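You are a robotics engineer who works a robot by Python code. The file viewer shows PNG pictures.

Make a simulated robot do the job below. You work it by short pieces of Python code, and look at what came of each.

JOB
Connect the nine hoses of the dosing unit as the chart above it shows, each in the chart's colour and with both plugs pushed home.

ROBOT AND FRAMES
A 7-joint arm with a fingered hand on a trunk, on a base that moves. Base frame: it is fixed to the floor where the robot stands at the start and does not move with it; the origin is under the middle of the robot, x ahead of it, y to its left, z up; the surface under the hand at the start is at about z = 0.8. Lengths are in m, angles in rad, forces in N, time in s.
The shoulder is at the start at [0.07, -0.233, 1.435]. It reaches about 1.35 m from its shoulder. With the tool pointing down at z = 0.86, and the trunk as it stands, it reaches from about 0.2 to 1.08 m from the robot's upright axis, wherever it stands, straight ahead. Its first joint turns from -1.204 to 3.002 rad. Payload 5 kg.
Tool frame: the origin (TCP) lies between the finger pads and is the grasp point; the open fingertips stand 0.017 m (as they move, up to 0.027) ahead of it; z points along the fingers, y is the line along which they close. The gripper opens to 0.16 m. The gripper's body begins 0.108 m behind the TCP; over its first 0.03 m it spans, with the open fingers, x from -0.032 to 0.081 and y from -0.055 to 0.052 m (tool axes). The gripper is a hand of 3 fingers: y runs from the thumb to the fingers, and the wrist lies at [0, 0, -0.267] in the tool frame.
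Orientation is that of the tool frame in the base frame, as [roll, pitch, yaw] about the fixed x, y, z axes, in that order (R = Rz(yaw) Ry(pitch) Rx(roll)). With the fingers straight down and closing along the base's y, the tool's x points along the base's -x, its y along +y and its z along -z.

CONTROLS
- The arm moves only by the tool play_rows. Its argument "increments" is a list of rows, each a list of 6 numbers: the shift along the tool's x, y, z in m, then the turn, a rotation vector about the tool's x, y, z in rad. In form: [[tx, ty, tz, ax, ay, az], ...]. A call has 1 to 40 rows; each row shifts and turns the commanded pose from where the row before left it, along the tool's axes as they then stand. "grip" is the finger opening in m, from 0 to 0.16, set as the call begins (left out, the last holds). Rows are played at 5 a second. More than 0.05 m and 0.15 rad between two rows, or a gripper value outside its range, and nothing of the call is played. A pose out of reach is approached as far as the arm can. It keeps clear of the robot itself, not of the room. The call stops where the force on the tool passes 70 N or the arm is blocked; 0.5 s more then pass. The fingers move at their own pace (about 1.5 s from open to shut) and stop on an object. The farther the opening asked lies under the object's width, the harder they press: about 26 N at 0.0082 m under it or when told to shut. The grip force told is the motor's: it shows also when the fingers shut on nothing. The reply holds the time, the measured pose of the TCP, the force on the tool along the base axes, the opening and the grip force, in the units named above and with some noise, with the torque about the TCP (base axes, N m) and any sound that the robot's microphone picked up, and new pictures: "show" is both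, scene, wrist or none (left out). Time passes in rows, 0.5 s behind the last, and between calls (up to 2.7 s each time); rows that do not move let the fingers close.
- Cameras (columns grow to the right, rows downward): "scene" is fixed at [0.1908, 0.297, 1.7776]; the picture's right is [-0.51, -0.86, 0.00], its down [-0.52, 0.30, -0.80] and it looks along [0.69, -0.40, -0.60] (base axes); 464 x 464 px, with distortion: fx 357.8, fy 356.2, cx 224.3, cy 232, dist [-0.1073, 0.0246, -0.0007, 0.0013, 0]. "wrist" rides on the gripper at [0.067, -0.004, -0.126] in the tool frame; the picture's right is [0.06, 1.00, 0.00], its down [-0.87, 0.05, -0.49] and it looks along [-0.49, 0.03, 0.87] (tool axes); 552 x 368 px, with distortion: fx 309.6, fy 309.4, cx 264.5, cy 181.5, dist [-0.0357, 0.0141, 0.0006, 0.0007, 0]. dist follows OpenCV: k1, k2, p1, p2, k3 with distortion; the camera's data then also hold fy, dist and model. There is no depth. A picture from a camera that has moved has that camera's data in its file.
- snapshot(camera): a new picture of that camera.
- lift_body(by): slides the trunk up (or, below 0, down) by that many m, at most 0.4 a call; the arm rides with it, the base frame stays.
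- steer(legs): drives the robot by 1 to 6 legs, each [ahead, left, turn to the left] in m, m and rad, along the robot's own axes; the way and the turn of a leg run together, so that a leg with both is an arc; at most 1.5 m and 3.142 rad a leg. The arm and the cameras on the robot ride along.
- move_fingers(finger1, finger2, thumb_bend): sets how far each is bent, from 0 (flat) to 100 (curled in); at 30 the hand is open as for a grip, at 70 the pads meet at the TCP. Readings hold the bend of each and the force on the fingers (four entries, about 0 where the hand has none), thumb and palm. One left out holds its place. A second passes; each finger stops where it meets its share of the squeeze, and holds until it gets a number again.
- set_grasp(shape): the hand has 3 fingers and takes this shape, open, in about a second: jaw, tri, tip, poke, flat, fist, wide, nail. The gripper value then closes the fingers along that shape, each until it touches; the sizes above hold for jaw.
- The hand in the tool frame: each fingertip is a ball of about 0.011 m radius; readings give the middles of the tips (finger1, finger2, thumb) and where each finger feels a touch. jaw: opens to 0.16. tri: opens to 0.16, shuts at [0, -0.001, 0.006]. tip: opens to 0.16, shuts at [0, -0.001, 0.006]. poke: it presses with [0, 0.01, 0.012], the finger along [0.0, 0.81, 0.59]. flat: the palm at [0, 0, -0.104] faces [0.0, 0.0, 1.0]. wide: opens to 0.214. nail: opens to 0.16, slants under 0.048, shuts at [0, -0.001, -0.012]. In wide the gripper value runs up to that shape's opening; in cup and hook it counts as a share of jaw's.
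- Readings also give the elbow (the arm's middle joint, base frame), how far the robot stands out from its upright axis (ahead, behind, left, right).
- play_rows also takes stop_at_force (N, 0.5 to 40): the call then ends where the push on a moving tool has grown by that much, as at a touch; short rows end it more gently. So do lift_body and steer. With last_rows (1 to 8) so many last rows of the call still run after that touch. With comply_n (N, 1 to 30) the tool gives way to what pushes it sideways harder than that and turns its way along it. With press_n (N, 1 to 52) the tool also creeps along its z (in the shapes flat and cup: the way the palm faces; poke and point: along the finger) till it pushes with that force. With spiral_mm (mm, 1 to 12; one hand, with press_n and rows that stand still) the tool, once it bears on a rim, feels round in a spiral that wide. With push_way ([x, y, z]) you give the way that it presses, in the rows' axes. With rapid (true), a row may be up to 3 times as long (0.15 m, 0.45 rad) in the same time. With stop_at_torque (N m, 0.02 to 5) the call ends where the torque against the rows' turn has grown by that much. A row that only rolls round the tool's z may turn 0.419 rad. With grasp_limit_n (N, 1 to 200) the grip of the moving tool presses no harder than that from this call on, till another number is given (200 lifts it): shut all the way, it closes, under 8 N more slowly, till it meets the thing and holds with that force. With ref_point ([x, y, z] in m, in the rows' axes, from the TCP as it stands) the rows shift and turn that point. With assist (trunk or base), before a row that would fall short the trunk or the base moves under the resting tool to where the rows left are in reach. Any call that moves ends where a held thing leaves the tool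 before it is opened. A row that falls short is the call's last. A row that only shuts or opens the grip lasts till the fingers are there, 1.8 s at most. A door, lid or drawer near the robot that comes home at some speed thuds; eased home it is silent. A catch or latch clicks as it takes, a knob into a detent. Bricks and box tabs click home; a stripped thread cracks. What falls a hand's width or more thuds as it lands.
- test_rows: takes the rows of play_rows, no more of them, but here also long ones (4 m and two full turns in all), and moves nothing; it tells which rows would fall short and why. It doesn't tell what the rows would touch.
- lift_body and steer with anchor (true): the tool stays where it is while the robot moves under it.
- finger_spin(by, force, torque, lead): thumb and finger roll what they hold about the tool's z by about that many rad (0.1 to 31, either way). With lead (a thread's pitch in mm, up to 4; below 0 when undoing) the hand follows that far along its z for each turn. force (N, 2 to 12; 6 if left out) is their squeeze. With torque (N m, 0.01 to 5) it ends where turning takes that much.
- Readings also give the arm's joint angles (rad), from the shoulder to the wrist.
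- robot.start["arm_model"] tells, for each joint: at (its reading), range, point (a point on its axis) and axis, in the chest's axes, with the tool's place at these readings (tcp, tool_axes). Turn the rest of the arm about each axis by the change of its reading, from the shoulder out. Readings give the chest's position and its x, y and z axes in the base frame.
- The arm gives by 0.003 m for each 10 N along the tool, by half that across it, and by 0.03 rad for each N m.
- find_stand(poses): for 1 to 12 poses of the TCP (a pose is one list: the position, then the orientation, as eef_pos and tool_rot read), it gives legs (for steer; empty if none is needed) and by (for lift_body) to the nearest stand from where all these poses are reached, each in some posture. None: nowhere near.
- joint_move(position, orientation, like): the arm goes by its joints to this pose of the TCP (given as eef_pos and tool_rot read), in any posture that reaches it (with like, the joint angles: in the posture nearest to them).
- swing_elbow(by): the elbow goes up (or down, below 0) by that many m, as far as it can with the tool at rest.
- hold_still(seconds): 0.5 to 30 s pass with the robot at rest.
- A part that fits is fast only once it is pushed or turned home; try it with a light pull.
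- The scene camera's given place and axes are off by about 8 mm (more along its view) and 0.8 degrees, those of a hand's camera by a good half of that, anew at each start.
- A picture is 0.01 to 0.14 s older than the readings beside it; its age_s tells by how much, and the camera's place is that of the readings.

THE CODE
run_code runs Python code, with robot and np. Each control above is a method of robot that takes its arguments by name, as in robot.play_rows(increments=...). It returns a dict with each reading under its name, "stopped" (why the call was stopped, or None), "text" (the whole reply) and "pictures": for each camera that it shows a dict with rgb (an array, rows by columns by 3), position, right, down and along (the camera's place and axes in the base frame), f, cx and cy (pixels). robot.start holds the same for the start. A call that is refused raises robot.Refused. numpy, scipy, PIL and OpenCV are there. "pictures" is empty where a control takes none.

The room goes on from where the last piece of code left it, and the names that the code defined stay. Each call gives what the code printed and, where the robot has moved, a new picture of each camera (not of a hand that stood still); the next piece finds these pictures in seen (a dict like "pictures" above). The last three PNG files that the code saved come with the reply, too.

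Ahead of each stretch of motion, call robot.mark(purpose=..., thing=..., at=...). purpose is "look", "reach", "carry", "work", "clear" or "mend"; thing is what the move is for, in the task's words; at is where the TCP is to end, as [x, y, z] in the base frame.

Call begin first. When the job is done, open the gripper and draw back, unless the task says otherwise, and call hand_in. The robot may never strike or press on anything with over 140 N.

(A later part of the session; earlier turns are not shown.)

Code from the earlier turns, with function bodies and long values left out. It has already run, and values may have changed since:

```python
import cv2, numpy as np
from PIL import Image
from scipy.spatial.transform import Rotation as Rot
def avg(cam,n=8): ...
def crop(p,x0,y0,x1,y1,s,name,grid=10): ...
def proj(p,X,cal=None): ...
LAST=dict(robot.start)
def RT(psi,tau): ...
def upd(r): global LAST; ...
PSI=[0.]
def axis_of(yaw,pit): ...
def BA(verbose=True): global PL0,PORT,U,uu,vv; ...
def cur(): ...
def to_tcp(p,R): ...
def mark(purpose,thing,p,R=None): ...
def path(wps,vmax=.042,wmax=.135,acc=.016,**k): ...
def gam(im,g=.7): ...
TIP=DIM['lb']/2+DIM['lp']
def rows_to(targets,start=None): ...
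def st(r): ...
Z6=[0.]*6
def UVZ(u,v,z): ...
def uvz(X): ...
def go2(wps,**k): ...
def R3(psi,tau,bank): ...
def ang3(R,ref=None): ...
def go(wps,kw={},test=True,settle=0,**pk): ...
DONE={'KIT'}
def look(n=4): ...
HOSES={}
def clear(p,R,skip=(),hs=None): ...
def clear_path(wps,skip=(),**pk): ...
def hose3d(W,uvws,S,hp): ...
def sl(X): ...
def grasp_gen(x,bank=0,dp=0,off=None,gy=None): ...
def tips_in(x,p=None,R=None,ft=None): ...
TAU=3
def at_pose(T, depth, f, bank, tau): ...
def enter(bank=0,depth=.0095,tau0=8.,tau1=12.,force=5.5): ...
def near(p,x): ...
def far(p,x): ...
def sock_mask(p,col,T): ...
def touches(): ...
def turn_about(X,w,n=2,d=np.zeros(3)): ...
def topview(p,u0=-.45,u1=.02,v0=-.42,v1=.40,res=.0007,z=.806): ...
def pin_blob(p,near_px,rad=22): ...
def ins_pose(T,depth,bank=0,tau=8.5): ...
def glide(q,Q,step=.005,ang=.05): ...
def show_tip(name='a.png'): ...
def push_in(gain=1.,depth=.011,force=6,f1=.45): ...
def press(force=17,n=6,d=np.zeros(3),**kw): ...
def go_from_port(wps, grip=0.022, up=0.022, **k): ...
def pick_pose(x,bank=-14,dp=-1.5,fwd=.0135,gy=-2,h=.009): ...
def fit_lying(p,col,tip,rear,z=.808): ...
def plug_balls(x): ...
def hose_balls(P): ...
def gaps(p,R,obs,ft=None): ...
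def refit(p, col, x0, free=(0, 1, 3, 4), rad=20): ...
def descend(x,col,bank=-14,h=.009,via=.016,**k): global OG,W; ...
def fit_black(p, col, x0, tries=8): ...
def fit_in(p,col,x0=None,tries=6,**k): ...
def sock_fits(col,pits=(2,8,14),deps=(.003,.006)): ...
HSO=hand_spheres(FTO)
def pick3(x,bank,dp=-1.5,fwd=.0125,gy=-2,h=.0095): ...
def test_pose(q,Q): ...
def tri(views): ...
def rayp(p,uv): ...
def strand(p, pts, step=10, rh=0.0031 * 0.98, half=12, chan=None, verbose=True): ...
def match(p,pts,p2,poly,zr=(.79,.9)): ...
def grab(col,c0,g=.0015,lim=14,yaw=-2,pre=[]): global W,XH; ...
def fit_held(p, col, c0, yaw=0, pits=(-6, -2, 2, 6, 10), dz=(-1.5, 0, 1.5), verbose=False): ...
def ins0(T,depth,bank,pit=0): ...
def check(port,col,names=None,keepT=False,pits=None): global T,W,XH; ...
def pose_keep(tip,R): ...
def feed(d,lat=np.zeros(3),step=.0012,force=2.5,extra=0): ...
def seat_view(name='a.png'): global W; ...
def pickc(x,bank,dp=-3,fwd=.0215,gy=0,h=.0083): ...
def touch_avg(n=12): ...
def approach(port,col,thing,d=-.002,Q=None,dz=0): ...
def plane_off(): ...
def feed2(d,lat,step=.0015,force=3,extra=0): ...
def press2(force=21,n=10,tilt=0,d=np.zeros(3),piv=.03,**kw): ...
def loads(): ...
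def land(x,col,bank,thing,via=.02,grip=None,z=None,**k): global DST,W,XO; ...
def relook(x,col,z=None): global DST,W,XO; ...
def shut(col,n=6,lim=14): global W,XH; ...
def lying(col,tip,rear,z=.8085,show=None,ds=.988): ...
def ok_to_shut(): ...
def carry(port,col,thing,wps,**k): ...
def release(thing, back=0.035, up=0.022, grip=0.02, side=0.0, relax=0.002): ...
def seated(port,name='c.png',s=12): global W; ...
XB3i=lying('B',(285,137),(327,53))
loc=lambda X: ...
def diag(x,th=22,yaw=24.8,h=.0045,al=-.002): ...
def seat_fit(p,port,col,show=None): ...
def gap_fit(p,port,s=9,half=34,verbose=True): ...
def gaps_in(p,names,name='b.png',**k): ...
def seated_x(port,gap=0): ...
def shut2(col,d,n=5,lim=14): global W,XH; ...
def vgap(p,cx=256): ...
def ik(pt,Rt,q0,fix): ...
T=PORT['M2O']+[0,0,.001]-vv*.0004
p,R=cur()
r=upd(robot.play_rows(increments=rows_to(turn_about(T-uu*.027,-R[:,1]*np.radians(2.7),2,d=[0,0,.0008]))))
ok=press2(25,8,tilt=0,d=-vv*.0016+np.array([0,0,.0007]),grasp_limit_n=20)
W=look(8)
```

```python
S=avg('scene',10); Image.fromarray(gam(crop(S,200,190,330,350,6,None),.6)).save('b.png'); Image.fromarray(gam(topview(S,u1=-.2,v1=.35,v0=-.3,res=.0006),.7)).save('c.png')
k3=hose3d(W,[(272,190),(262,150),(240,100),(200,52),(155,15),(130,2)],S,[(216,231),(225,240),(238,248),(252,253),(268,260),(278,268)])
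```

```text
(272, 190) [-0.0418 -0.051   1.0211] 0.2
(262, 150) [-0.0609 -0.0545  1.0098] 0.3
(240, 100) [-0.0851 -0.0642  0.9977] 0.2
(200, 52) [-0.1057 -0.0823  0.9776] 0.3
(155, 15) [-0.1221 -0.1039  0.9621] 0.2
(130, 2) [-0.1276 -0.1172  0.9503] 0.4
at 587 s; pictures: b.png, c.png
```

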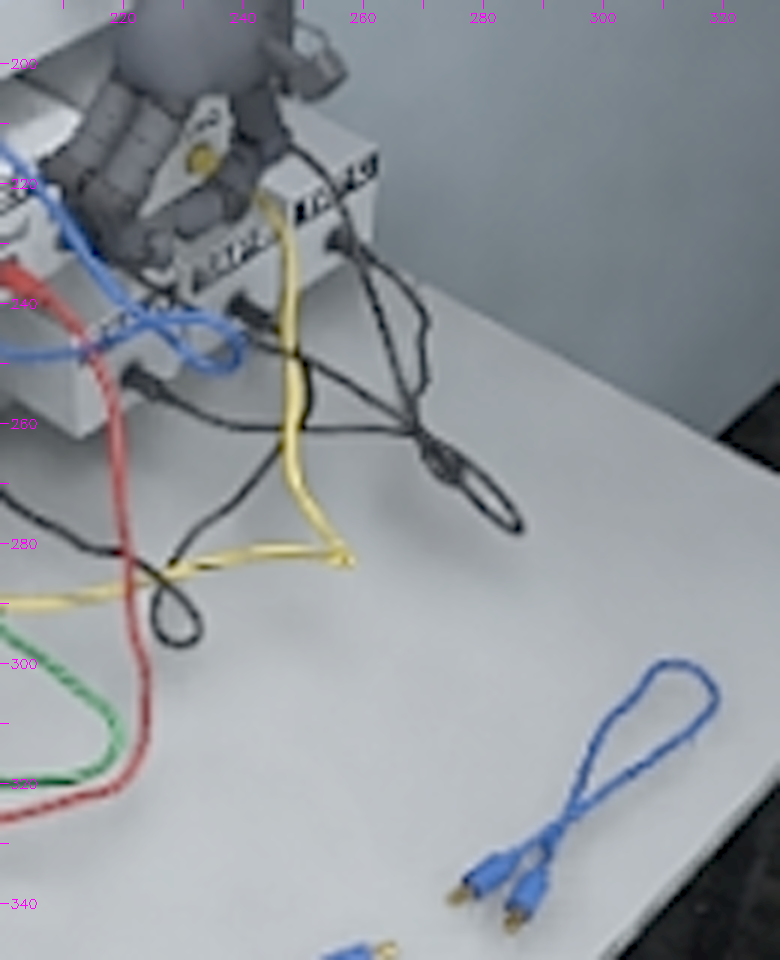

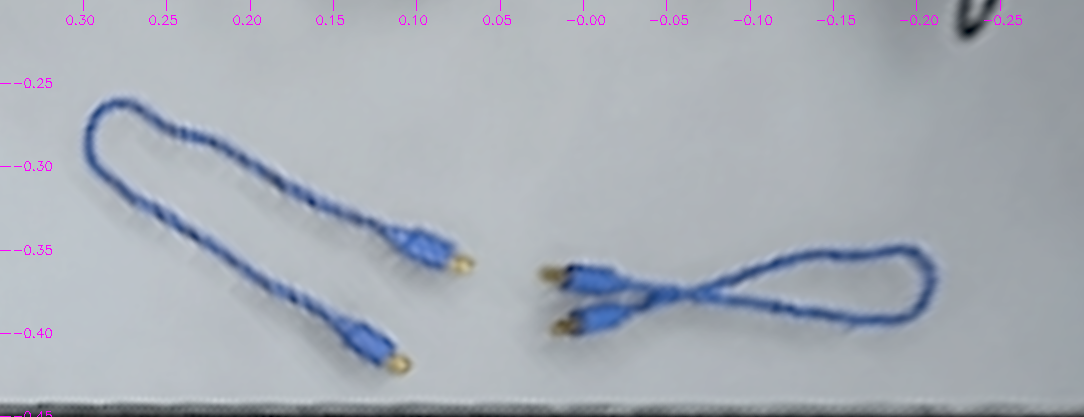

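```python
HOSES['K3']=[(-.037,-.05,1.027),(-.061,-.0545,1.012),(-.085,-.064,.998),(-.106,-.082,.978),(-.128,-.117,.952),(-.17,-.17,.915),(-.22,-.19,.89),(-.17,-.22,.885),(-.12,-.27,.885),(-.08,-.29,.885),(-.037,-.3,.888)]
HS=HSO; G=UVZ(-.364,.02,.813)
wps=[(UVZ(-.2,-.075,1.065),20,3,8),(UVZ(-.33,-.04,.99),50,2,2),(G+[0,0,.055]-vv*.012,75,0,0)]
print(clear_path(wps)); rows,poses=path(wps); print(len(rows),robot.test_rows(increments=rows)['text'][:160])
mark('reach','blue hose plug for Mixer 3 H2O',G); r=go2(wps,settle=1); W=look(4); Image.fromarray(gam(crop(W,100,0,440,330,3,None),.7)).save('a.png')
```

```text
(13, {'table': (56, 'th', 12), 'unit': (47, 'palm-water', 0), 'plugs': (26, 'f2-M2O', 0), 'blue': (37, 'f2', 4), 'K2': (128, 'f2', 0), 'grn': (169, 'th', 12), 'K1': (84, 'th', 0), 'red': (45, 'f2', 0), 'yel': (50, 'th', 0), 'K3': (31, 'f2', 0)})
13 every row is in reach
fingertips at the last pose, as now bent (base frame): [[0.687, -0.223, 0.867], [0.695, -0.194, 0.868], [0.733, -0.22, 0.87]]
14 rows; err mm [ 1.1 -1.   1.7] ang [75.2 -0.2  0.1] | None t 590.7 F [-0.5, 0.1, 0.6] ff [0.0, 0.0, 0.0, 0.0, 0.0, 0.0]
at 591 s; pictures: scene, wrist, a.png
```

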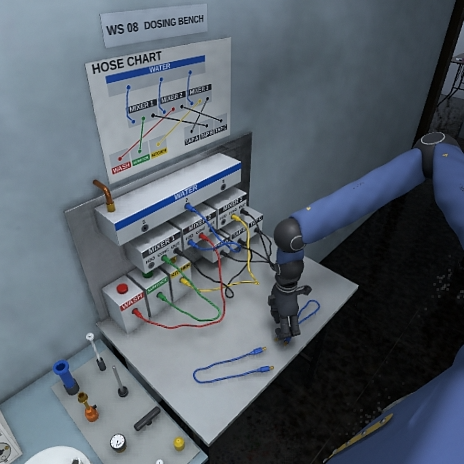

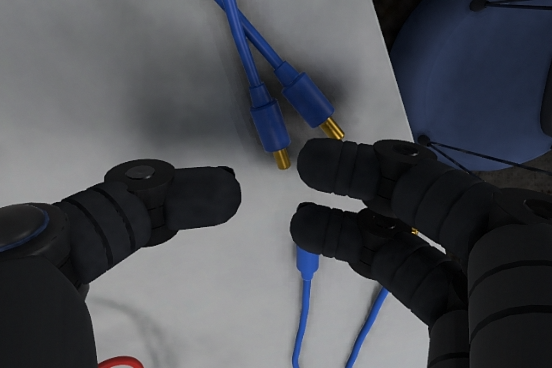

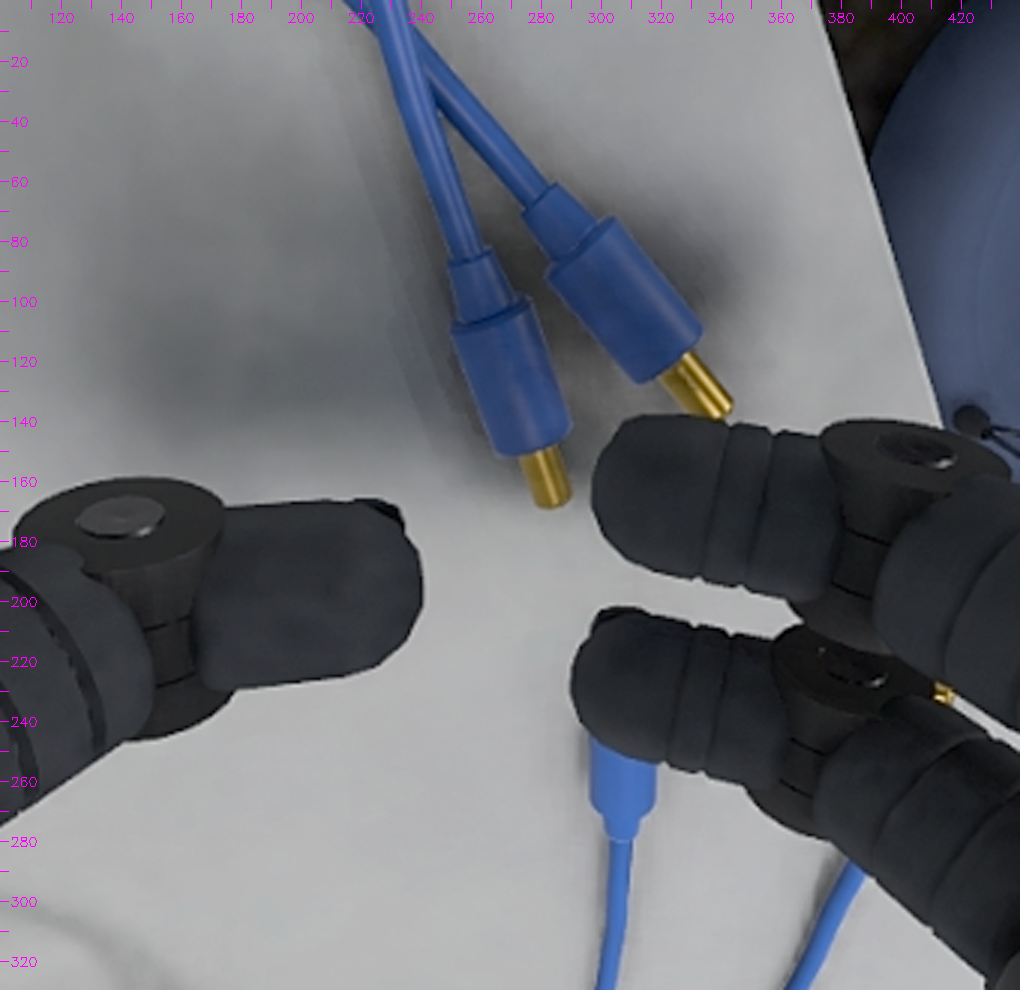

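```python
XBi=lying('B',(284,165),(256,87),show='b.png'); XBo=lying('B',(338,135),(280,68))
a=axis_of(XBi[3],0); l=np.cross([0,0,1.],a); FR=np.stack([a,l,[0,0,1.]],1); loc=lambda X:((np.array(X)-XBi[:3])@FR*1000).round(1)
ax=axis_of(*XBo[3:5]); print('outer tip',loc(XBo[:3]+ax*TIP),'front',loc(XBo[:3]+ax*.013),'rear',loc(XBo[:3]-ax*.013),'collar',loc(XBo[:3]-ax*.0236),'B3 tip',loc(XB3i[:3]+axis_of(*XB3i[3:])*TIP))
obs={'in':plug_balls(XBi),'out':plug_balls(XBo),'B3i':plug_balls(XB3i)}
def pinpinch(x,yaw,al,h,op,bank=0,tau=0):
    ft=[[.0147,.0105+op/2,-.0125],[-.0148,.0114+op/2,-.0117],[.0007,-.0122-op/2,-.013]]
    R=R3(np.degrees(x[3])+yaw,tau,bank); pt,Rt=to_tcp(np.zeros(3),R); m=pt+Rt@(np.array(ft[0])+ft[2])/2
    return x[:3]+axis_of(x[3],0)*al+[0,0,h]-m,R,ft
for yaw in(-25,-32):
  for al in(.024,.026):
    for op in(.010,.014):
        G,Rg,ft=pinpinch(XBi,yaw,al,.0045,op); print(yaw,al,op,tips_in(XBi,G,Rg,ft),{k:(float(v[0]),v[1]) for k,v in gaps(G,Rg,obs,ft).items()})
```

```text
B [-0.3681 -0.      0.8083] rel 82.1 pitch -2.1 scale 0.996 fit 0.17 74 74
B [-0.3925 -0.0037  0.809 ] rel 105.4 pitch 5.2 scale 0.993 fit 0.15 78 79
outer tip [19.4 35.1  3.3] front [ 4.9 28.8  1.9] rear [-18.9  18.6  -0.5] collar [-28.6  14.4  -1.4] B3 tip [69.   2.6 -1.2]
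-25 0.024 0.01 {'rear': [24.4, 17.8, 5.1], 'front': [51.5, 6.1, 5.3], 'thumb': [23.2, -17.8, 5.6]} {'in': (3.3, 'th'), 'out': (0.1, 'f1'), 'B3i': (7.1, 'f2'), 'table': (1.2, 'f2')}
-25 0.024 0.014 {'rear': [25.2, 19.6, 5.2], 'front': [52.4, 7.9, 5.4], 'thumb': [22.4, -19.6, 5.6]} {'in': (5.1, 'th'), 'out': (0.2, 'f1'), 'B3i': (7.3, 'f2'), 'table': (1.2, 'f2')}
-25 0.026 0.01 {'rear': [26.4, 17.8, 5.2], 'front': [53.5, 6.1, 5.4], 'thumb': [25.2, -17.8, 5.7]} {'in': (3.3, 'th'), 'out': (1.8, 'f1'), 'B3i': (5.4, 'f2'), 'table': (1.2, 'f2')}
-25 0.026 0.014 {'rear': [27.2, 19.6, 5.2], 'front': [54.4, 7.9, 5.4], 'thumb': [24.4, -19.6, 5.6]} {'in': (5.0, 'th'), 'out': (1.8, 'f1'), 'B3i': (5.4, 'f2'), 'table': (1.2, 'f2')}
-32 0.024 0.01 {'rear': [26.6, 17.6, 5.2], 'front': [52.1, 2.7, 5.4], 'thumb': [21.1, -17.6, 5.5]} {'in': (2.9, 'th'), 'out': (3.1, 'f1'), 'B3i': (4.6, 'f2'), 'table': (1.2, 'f2')}
-32 0.024 0.014 {'rear': [27.6, 19.3, 5.3], 'front': [53.1, 4.4, 5.4], 'thumb': [20.0, -19.3, 5.5]} {'in': (3.7, 'th'), 'out': (3.0, 'f1'), 'B3i': (4.3, 'f2'), 'table': (1.2, 'f2')}
-32 0.026 0.01 {'rear': [28.6, 17.6, 5.3], 'front': [54.1, 2.7, 5.4], 'thumb': [23.1, -17.6, 5.6]} {'in': (3.1, 'th'), 'out': (4.7, 'f1'), 'B3i': (2.9, 'f2'), 'table': (1.2, 'f2')}
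-32 0.026 0.014 {'rear': [29.6, 19.3, 5.3], 'front': [55.1, 4.4, 5.5], 'thumb': [22.0, -19.3, 5.6]} {'in': (4.8, 'th'), 'out': (4.7, 'f1'), 'B3i': (2.7, 'f2'), 'table': (1.2, 'f2')}
at 591 s; pictures: b.png
```

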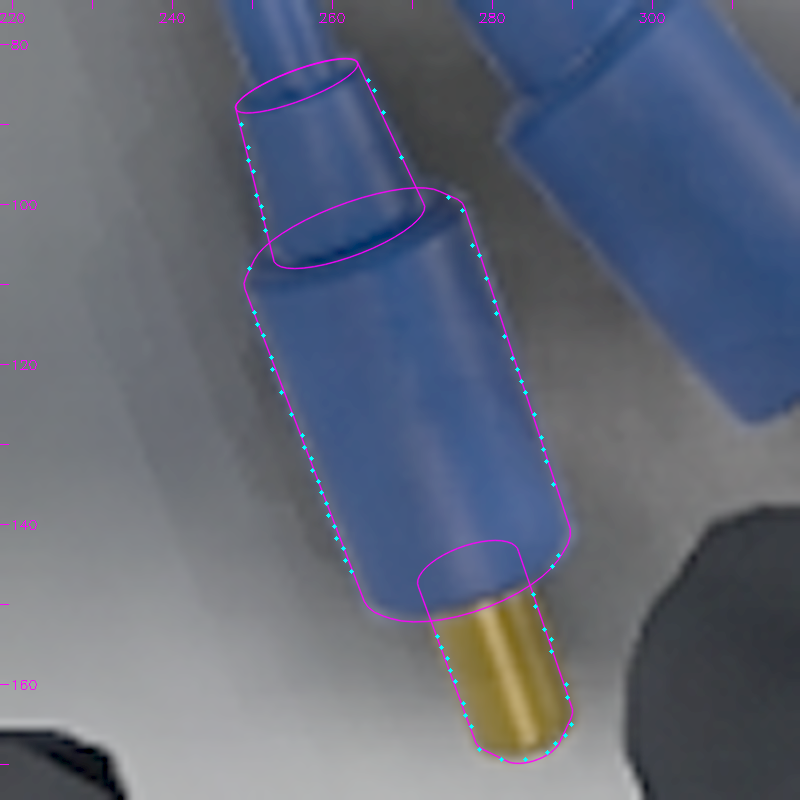

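```python
G,Rg,ft=pinpinch(XBi,-31,.0238,.005,.012); a=ang3(Rg,PSI[0]); mark('reach','blue hose plug, to draw it clear of its twin',G,Rg)
r=go2([(G+[0,0,.022],)+a,(G,)+a],kw=dict(grip=.012),vmax=.018,acc=.008,blend=.012,settle=1)
W=look(3); print(tips_in(XBi),{k:(float(v[0]),v[1]) for k,v in gaps(*cur(),obs).items()}); Image.fromarray(gam(crop(W,170,70,370,270,5,None),.6)).save('a.png')
```

```text
7 rows; err mm [ 0.6  0.4 -0.7] ang [66.9 -0.  -0.1] | None t 592.3 F [-0.2, 0.2, -0.1] ff [0.0, 0.1, 0.0, 0.0, 0.1, 0.0] 
{'rear': [27.1, 17.7, 3.6], 'front': [52.5, 1.1, 5.6], 'thumb': [21.8, -20.3, 5.1]} {'in': (3.8, 'f1'), 'out': (3.0, 'f1'), 'B3i': (3.8, 'f2'), 'table': (0.4, 'f1')}
at 592 s; pictures: scene, wrist, a.png
```

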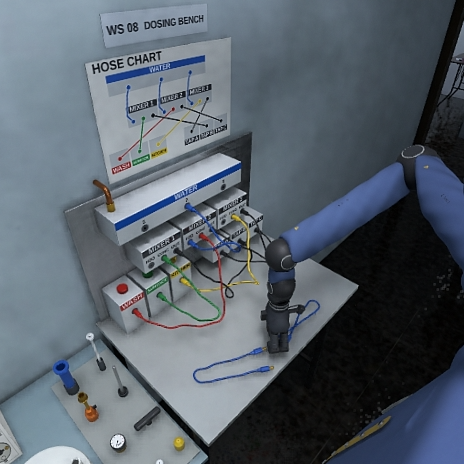

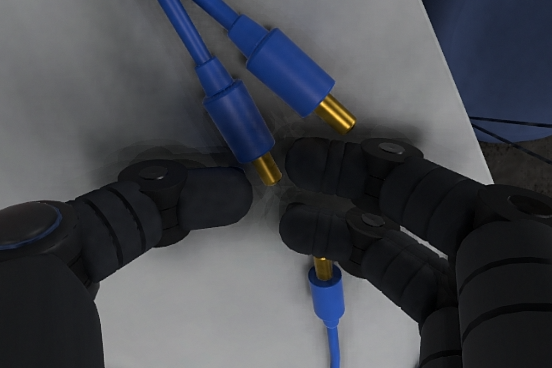

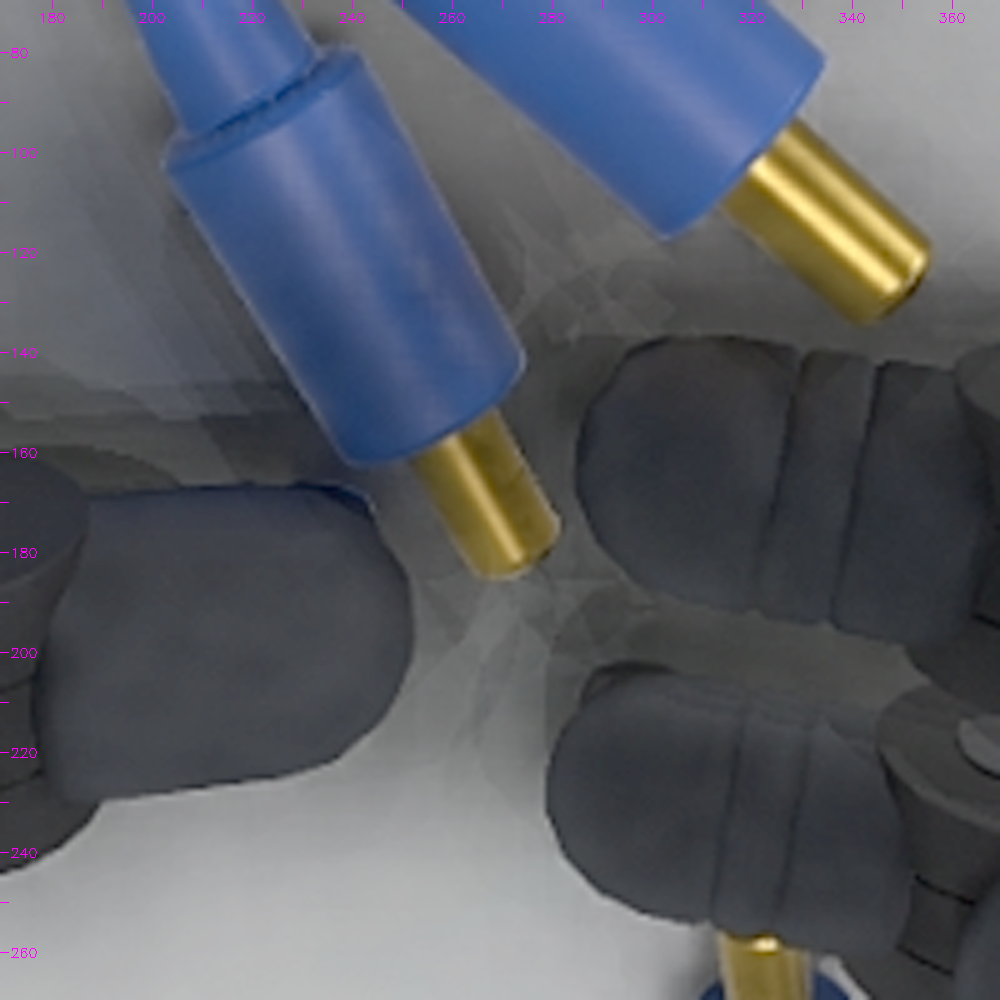

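```python
p,R=cur(); a_=axis_of(XBi[3],0); r=upd(robot.play_rows(increments=rows_to([(p-a_*.0008+FR[:,1]*.0008+[0,0,.0004],R)])+[Z6]*4,grip=0,grasp_limit_n=12)); st(r); print(r['fingertips'],r.get('touch'),tips_in(XBi))
W=look(2); Image.fromarray(gam(crop(W,170,70,370,270,5,None),.6)).save('a.png')
```

```text
None | t 593.8 F(u,v,z) [0.2 0.  1.3] mean [-0.03, -0.1, 0.2] ff [4.3, 0.0, 0.1, 0.0, 6.0, 0.0] []
[[0.0146, 0.0093, -0.0122], [-0.0145, 0.0047, -0.0146], [-0.0004, -0.0088, -0.0145]] [[0.01, 0.002, -0.0093], None, [0.0042, -0.0018, -0.0104]] {'rear': [22.5, 11.6, 5.7], 'front': [45.0, -7.3, 9.0], 'thumb': [26.0, -11.6, 8.2]}
at 594 s; pictures: scene, wrist, a.png
```

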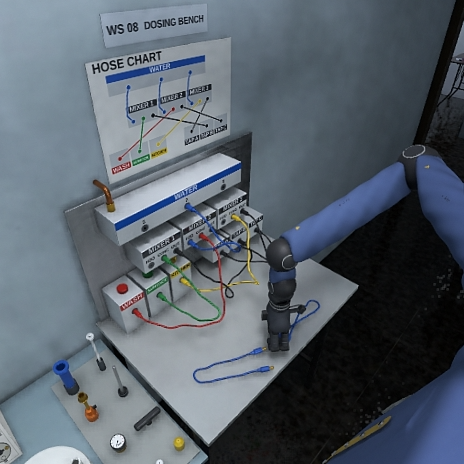

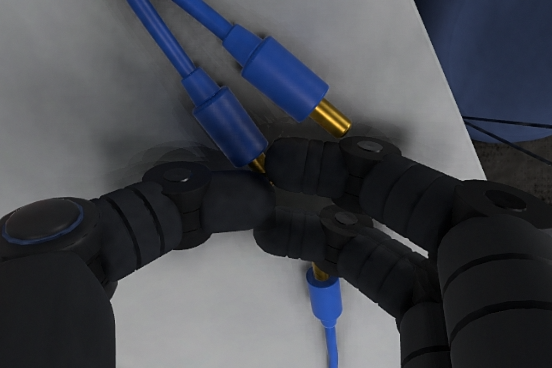

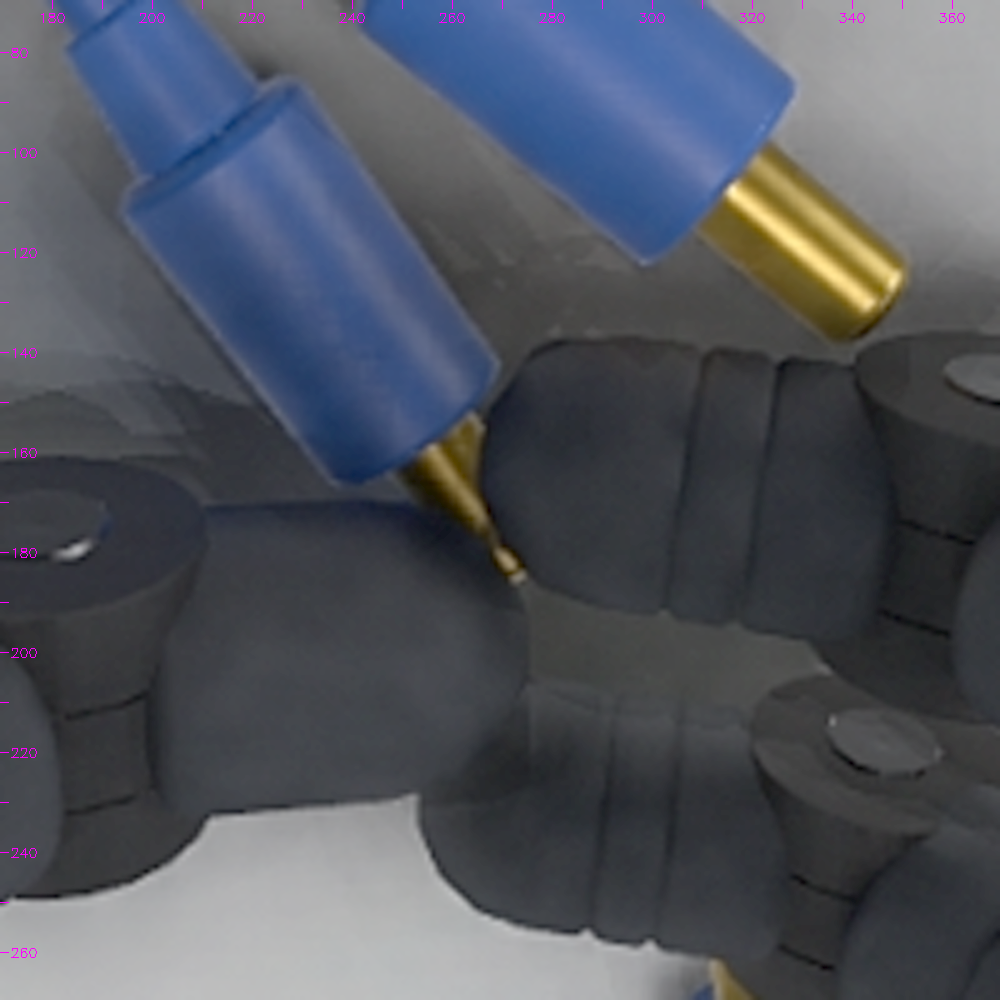

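```python
p,R=cur(); a=ang3(R,PSI[0]); Q=Rot.from_euler('z',-18,degrees=True).as_matrix(); X0=XBi[:3]+axis_of(XBi[3],0)*.024; X1=UVZ(-.302,.03,XBi[2]); E=X1+Q@(p-X0); a1=(a[0]-18,a[1],a[2])
mark('carry','blue hose plug, drawn clear of its twin',E,Q@R)
r=go([(p+(E-p)*.3+[0,0,.003],a[0]-7,a[1],a[2]),(E+[0,0,.0008],)+a1],vmax=.016,acc=.007,settle=1); print(r['fingertips'])
W=look(2); Image.fromarray(gam(crop(W,100,0,440,300,3,None),.6)).save('a.png')
```

```text
8 rows; err mm [-0.8 -1.1 -0.4] ang [49.1 -0.1 -0.4] | None t 596.0 F [0.0, -0.1, 0.5] ff [4.6, 0.0, 0.0, 0.1, 6.1, 0.0] 
[[0.0146, 0.0071, -0.0118], [-0.0152, 0.0049, -0.0132], [-0.0002, -0.0086, -0.0132]]
at 596 s; pictures: scene, wrist, a.png
```

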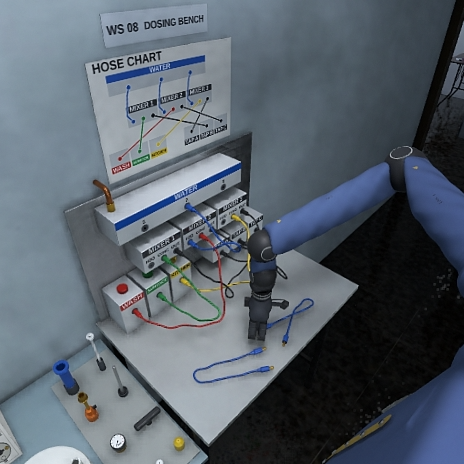

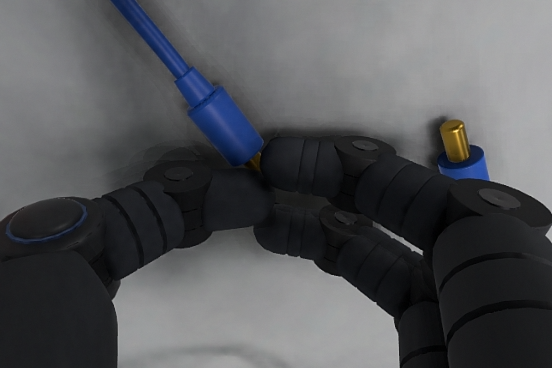

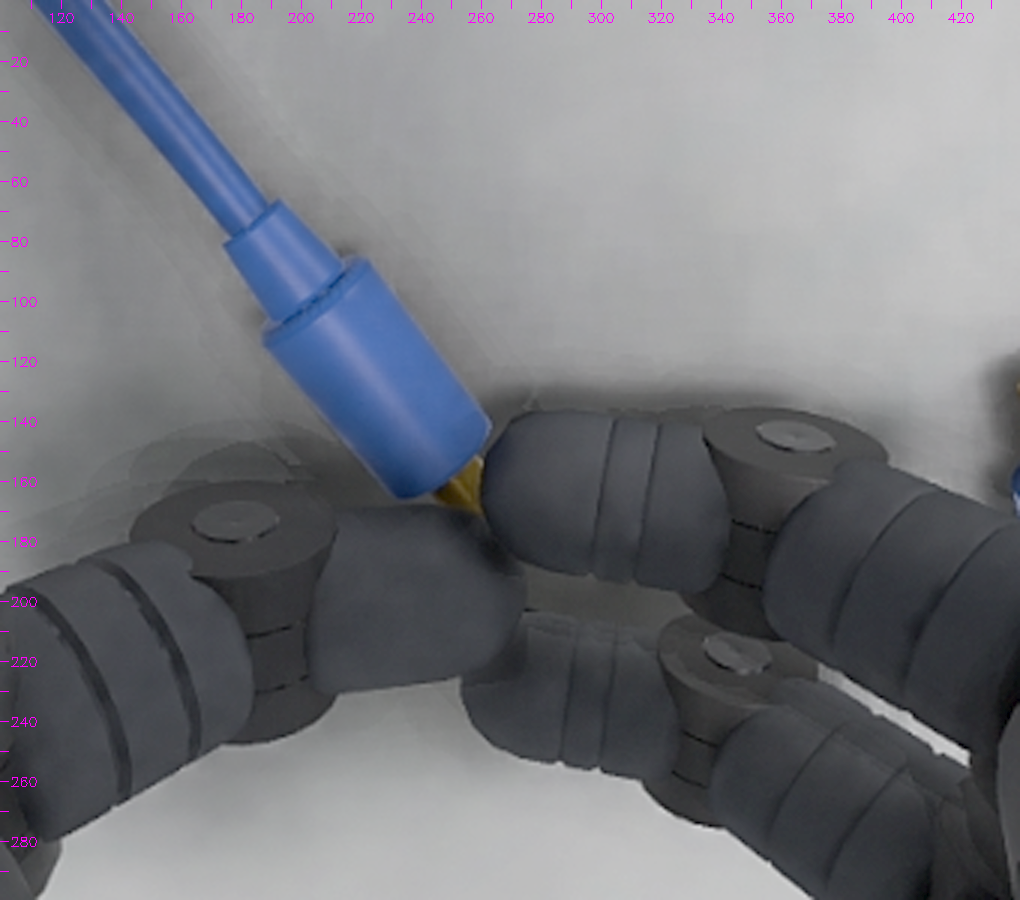

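```python
Xn=np.r_[X1-axis_of(XBi[3]-np.radians(12),0)*.024,XBi[3]-np.radians(12),-.03]
try: Xn=lying('B',(268,180),(184,76))
except Exception as e: print(e)
G,Rg=pickc(Xn,2,dp=-1.5,h=.0072,fwd=.0218); a=ang3(Rg,PSI[0]); p,R=cur(); a0=ang3(R,PSI[0]); mark('reach','blue hose plug for Mixer 3 H2O',G,Rg)
rows,poses=path([(p+[0,0,.02],a0[0]+8,0,0),(G+[0,0,.02],)+a],vmax=.022,acc=.01,blend=.015)
r=upd(robot.play_rows(increments=[Z6]*2+rows+[Z6],grip=.02,grasp_limit_n=14)); st(r); PSI[0]=ang3(cur()[1],PSI[0])[0]
W=look(4); Image.fromarray(gam(crop(W,170,70,370,280,5,None),.6)).save('a.png'); print(proj(W,Xn[:3]+axis_of(*Xn[3:])*TIP),proj(W,Xn[:3]-axis_of(*Xn[3:])*.0236))
```

```text
B [-0.3086  0.004   0.8083] rel 72.7 pitch 2.0 scale 1.008 fit 0.11 101 105
None | t 599.4 F(u,v,z) [-0.3 -0.3  0.1] mean None ff [0.1, 0.0, 0.0, 0.0, 0.0, 0.0] []
[[258.85021552 243.47962557]] [[264.23955719 159.06429051]]
at 599 s; pictures: scene, wrist, a.png
```

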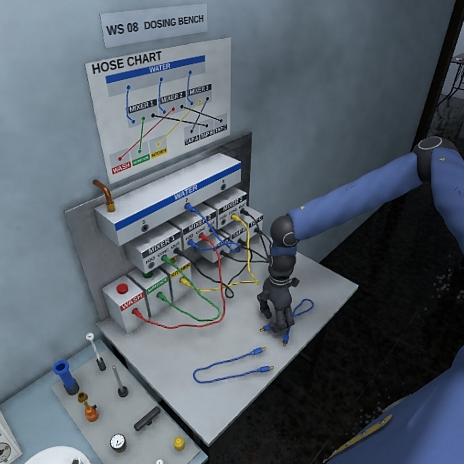

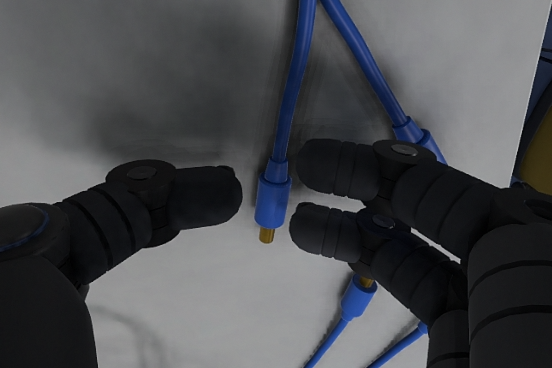

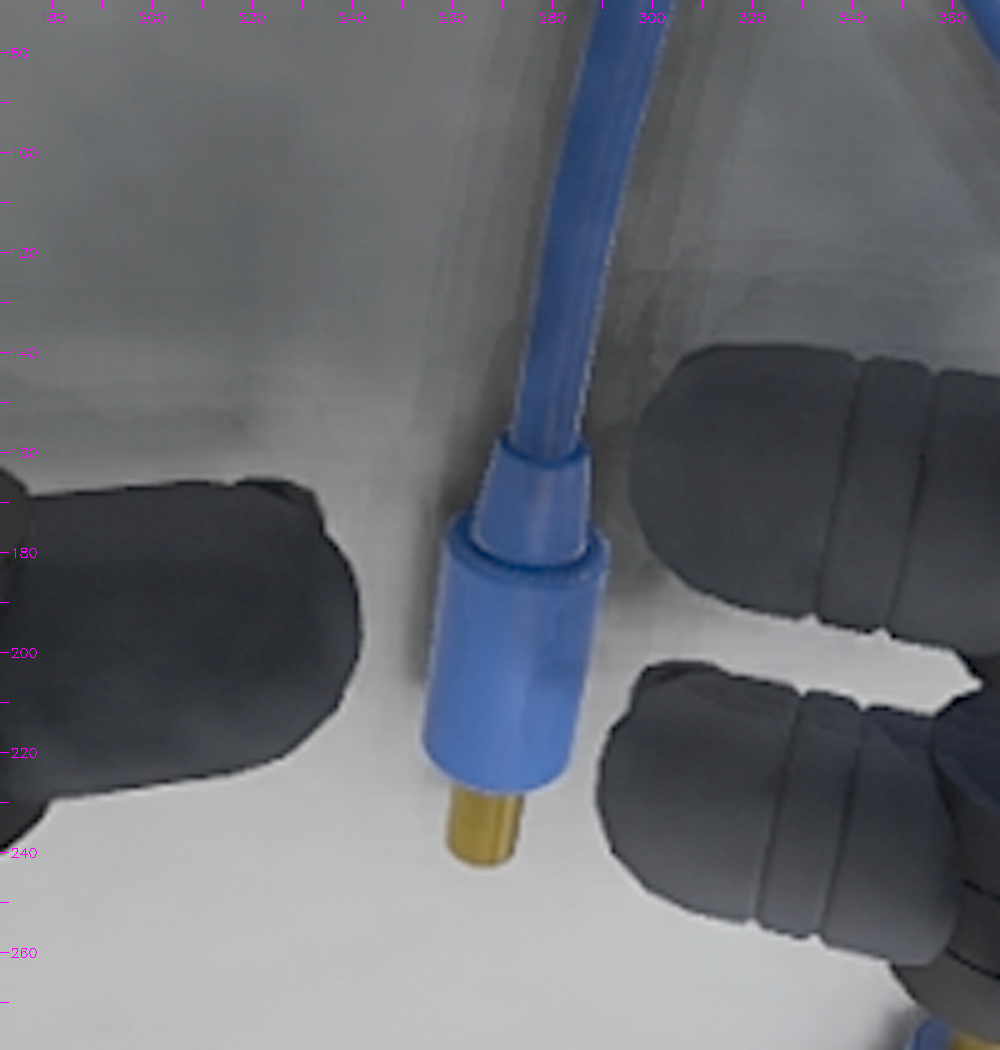

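```python
XB=lying('B',(266,239),(278,160)); DS=.995
G,Rg=grasp_gen(XB,2,0,[.0220,-.001,-.0066],0); mark('reach','blue hose plug for Mixer 3 H2O',G,Rg)
r=upd(robot.play_rows(increments=rows_to(glide(G,Rg,step=.007))+[Z6])); st(r); PSI[0]=ang3(cur()[1],PSI[0])[0]; relook(XB,'B')
if ok_to_shut(): DS=DST-.008; shut('B',n=5)
```

```text
B [-0.3138  0.0045  0.8079] rel 69.6 pitch -0.6 scale 1.004 fit 0.18 97 104
None | t 600.4 F(u,v,z) [ 0.2 -0.2  0.4] mean None ff [0.0, 0.1, 0.0, 0.0, 0.0, 0.1] []
fit 119.5 0.2 100 109 hold (array([22.8, -1.2, -7. ]), array([0.2, 1.3]))
on the table: scale 1.009 [-0.3126  0.0053  0.808 ] pitch 0.7 (array([24.2, -1.1, -8.5]), array([0.2, 1.3])) {'rear': [-39.5, 20.7, 8.6], 'front': [-8.7, 21.2, 9.6], 'thumb': [-23.3, -21.6, 8.8]}
h at thumb 9.0
at 600 s; pictures: scene, wrist, a.png
```

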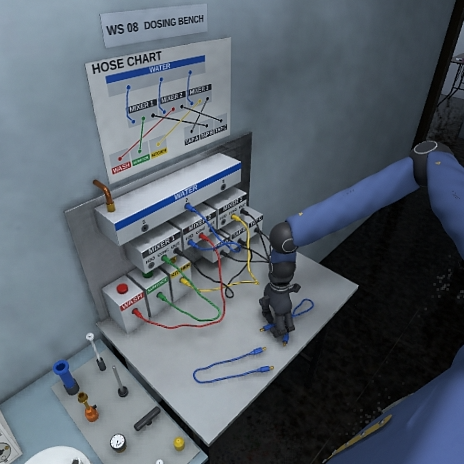

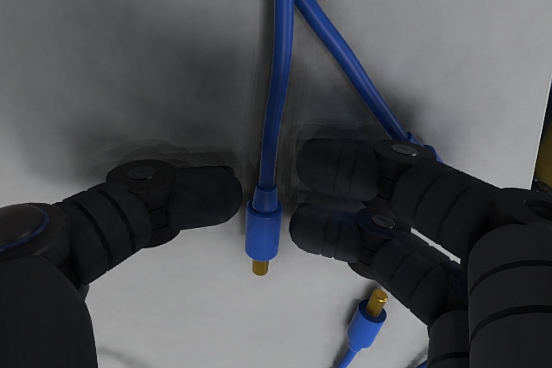

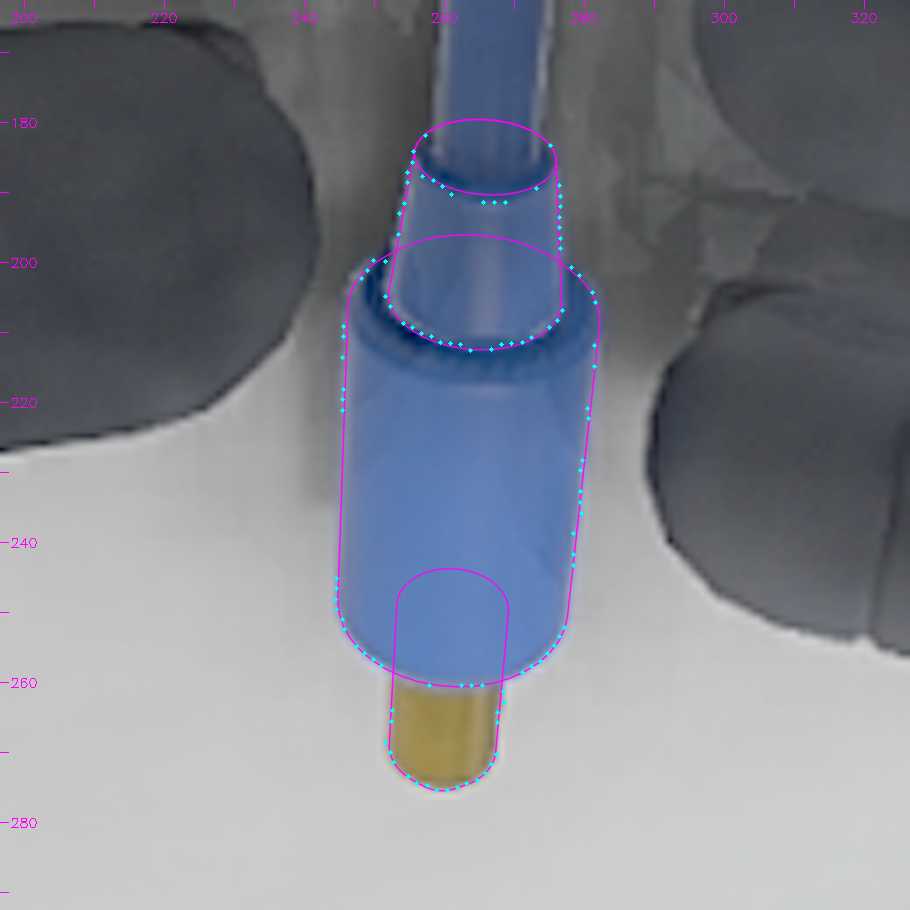

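```python
p,R=cur(); B_=R@RT(0,TAU).T
r=upd(robot.play_rows(increments=rows_to([(p+B_@np.array([.0012,0,-.0011]),R)]))); st(r); DS=.998; relook(XO,'B')
if ok_to_shut(): DS=DST-.008; shut('B',n=5)
```

```text
None | t 600.9 F(u,v,z) [ 0.2  0.4 -1.2] mean None ff [0.0, 0.1, 0.0, 0.0, 0.0, 0.0] []
fit 116.0 0.13 96 104 hold (array([20.7, -1.3, -5.7]), array([0.2, 0.8]))
on the table: scale 0.995 [-0.3143  0.0032  0.8079] pitch 0.3 (array([20.4, -1.3, -5.3]), array([0.2, 0.8])) {'rear': [-35.8, 21.0, 5.1], 'front': [-5.0, 21.5, 6.3], 'thumb': [-19.6, -21.3, 5.3]}
h at thumb 5.6
None | t 602.7 F(u,v,z) [-0.9 -0.6  0.4] mean [-0.15, 0.11, 0.07] ff [0.1, 2.0, 0.0, 0.1, 3.2, 0.1] []
[[0.0148, 0.0059, -0.0114], [-0.0142, 0.0139, -0.0114], [0.0003, -0.0139, -0.0132]] 0.0027 4.8 [None, [-0.0154, 0.0049, -0.0082], [-0.0018, -0.0055, -0.008]]
fit 84.5 0.13 66 69 hold (array([19.6, -2.3, -4.7]), array([3.1, 0.9]))
at 603 s; pictures: scene, wrist, a.png
```

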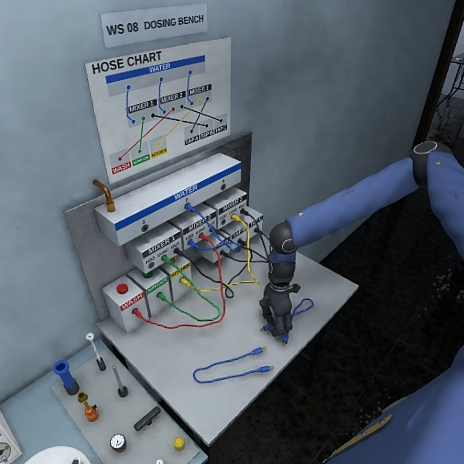

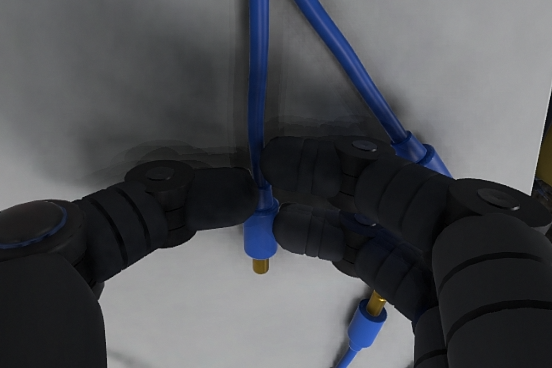

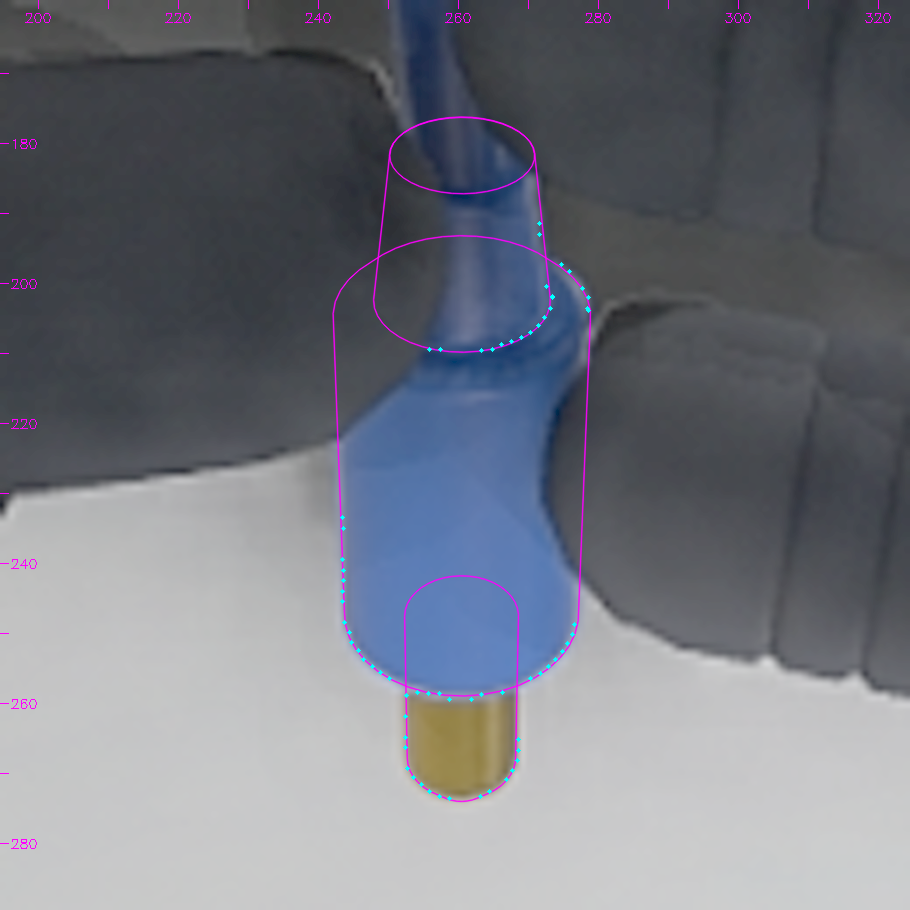

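```python
import inspect
from PIL import Image
S=avg('scene',6); W=avg('wrist',4)
Image.fromarray(S['rgb'].astype(np.uint8)).resize((1160,1160),Image.LANCZOS).save('a.png')
Image.fromarray(W['rgb'].astype(np.uint8)).resize((1104,736),Image.LANCZOS).save('b.png')
print(uvz(cur()[0]),ang3(cur()[1],PSI[0]),LAST['finger forces'],LAST['joint angles'])
```

```text
[-0.3226 -0.0155  0.8134] (np.float64(85.20835551888726), np.float64(2.4653668911791256), np.float64(2.0946657352818656)) [0.1, 2.0, 0.0, 0.1, 3.2, 0.1] [1.642, 0.721, -2.142, 1.957, -1.033, -0.096, -0.304]
at 603 s; pictures: a.png, b.png
```

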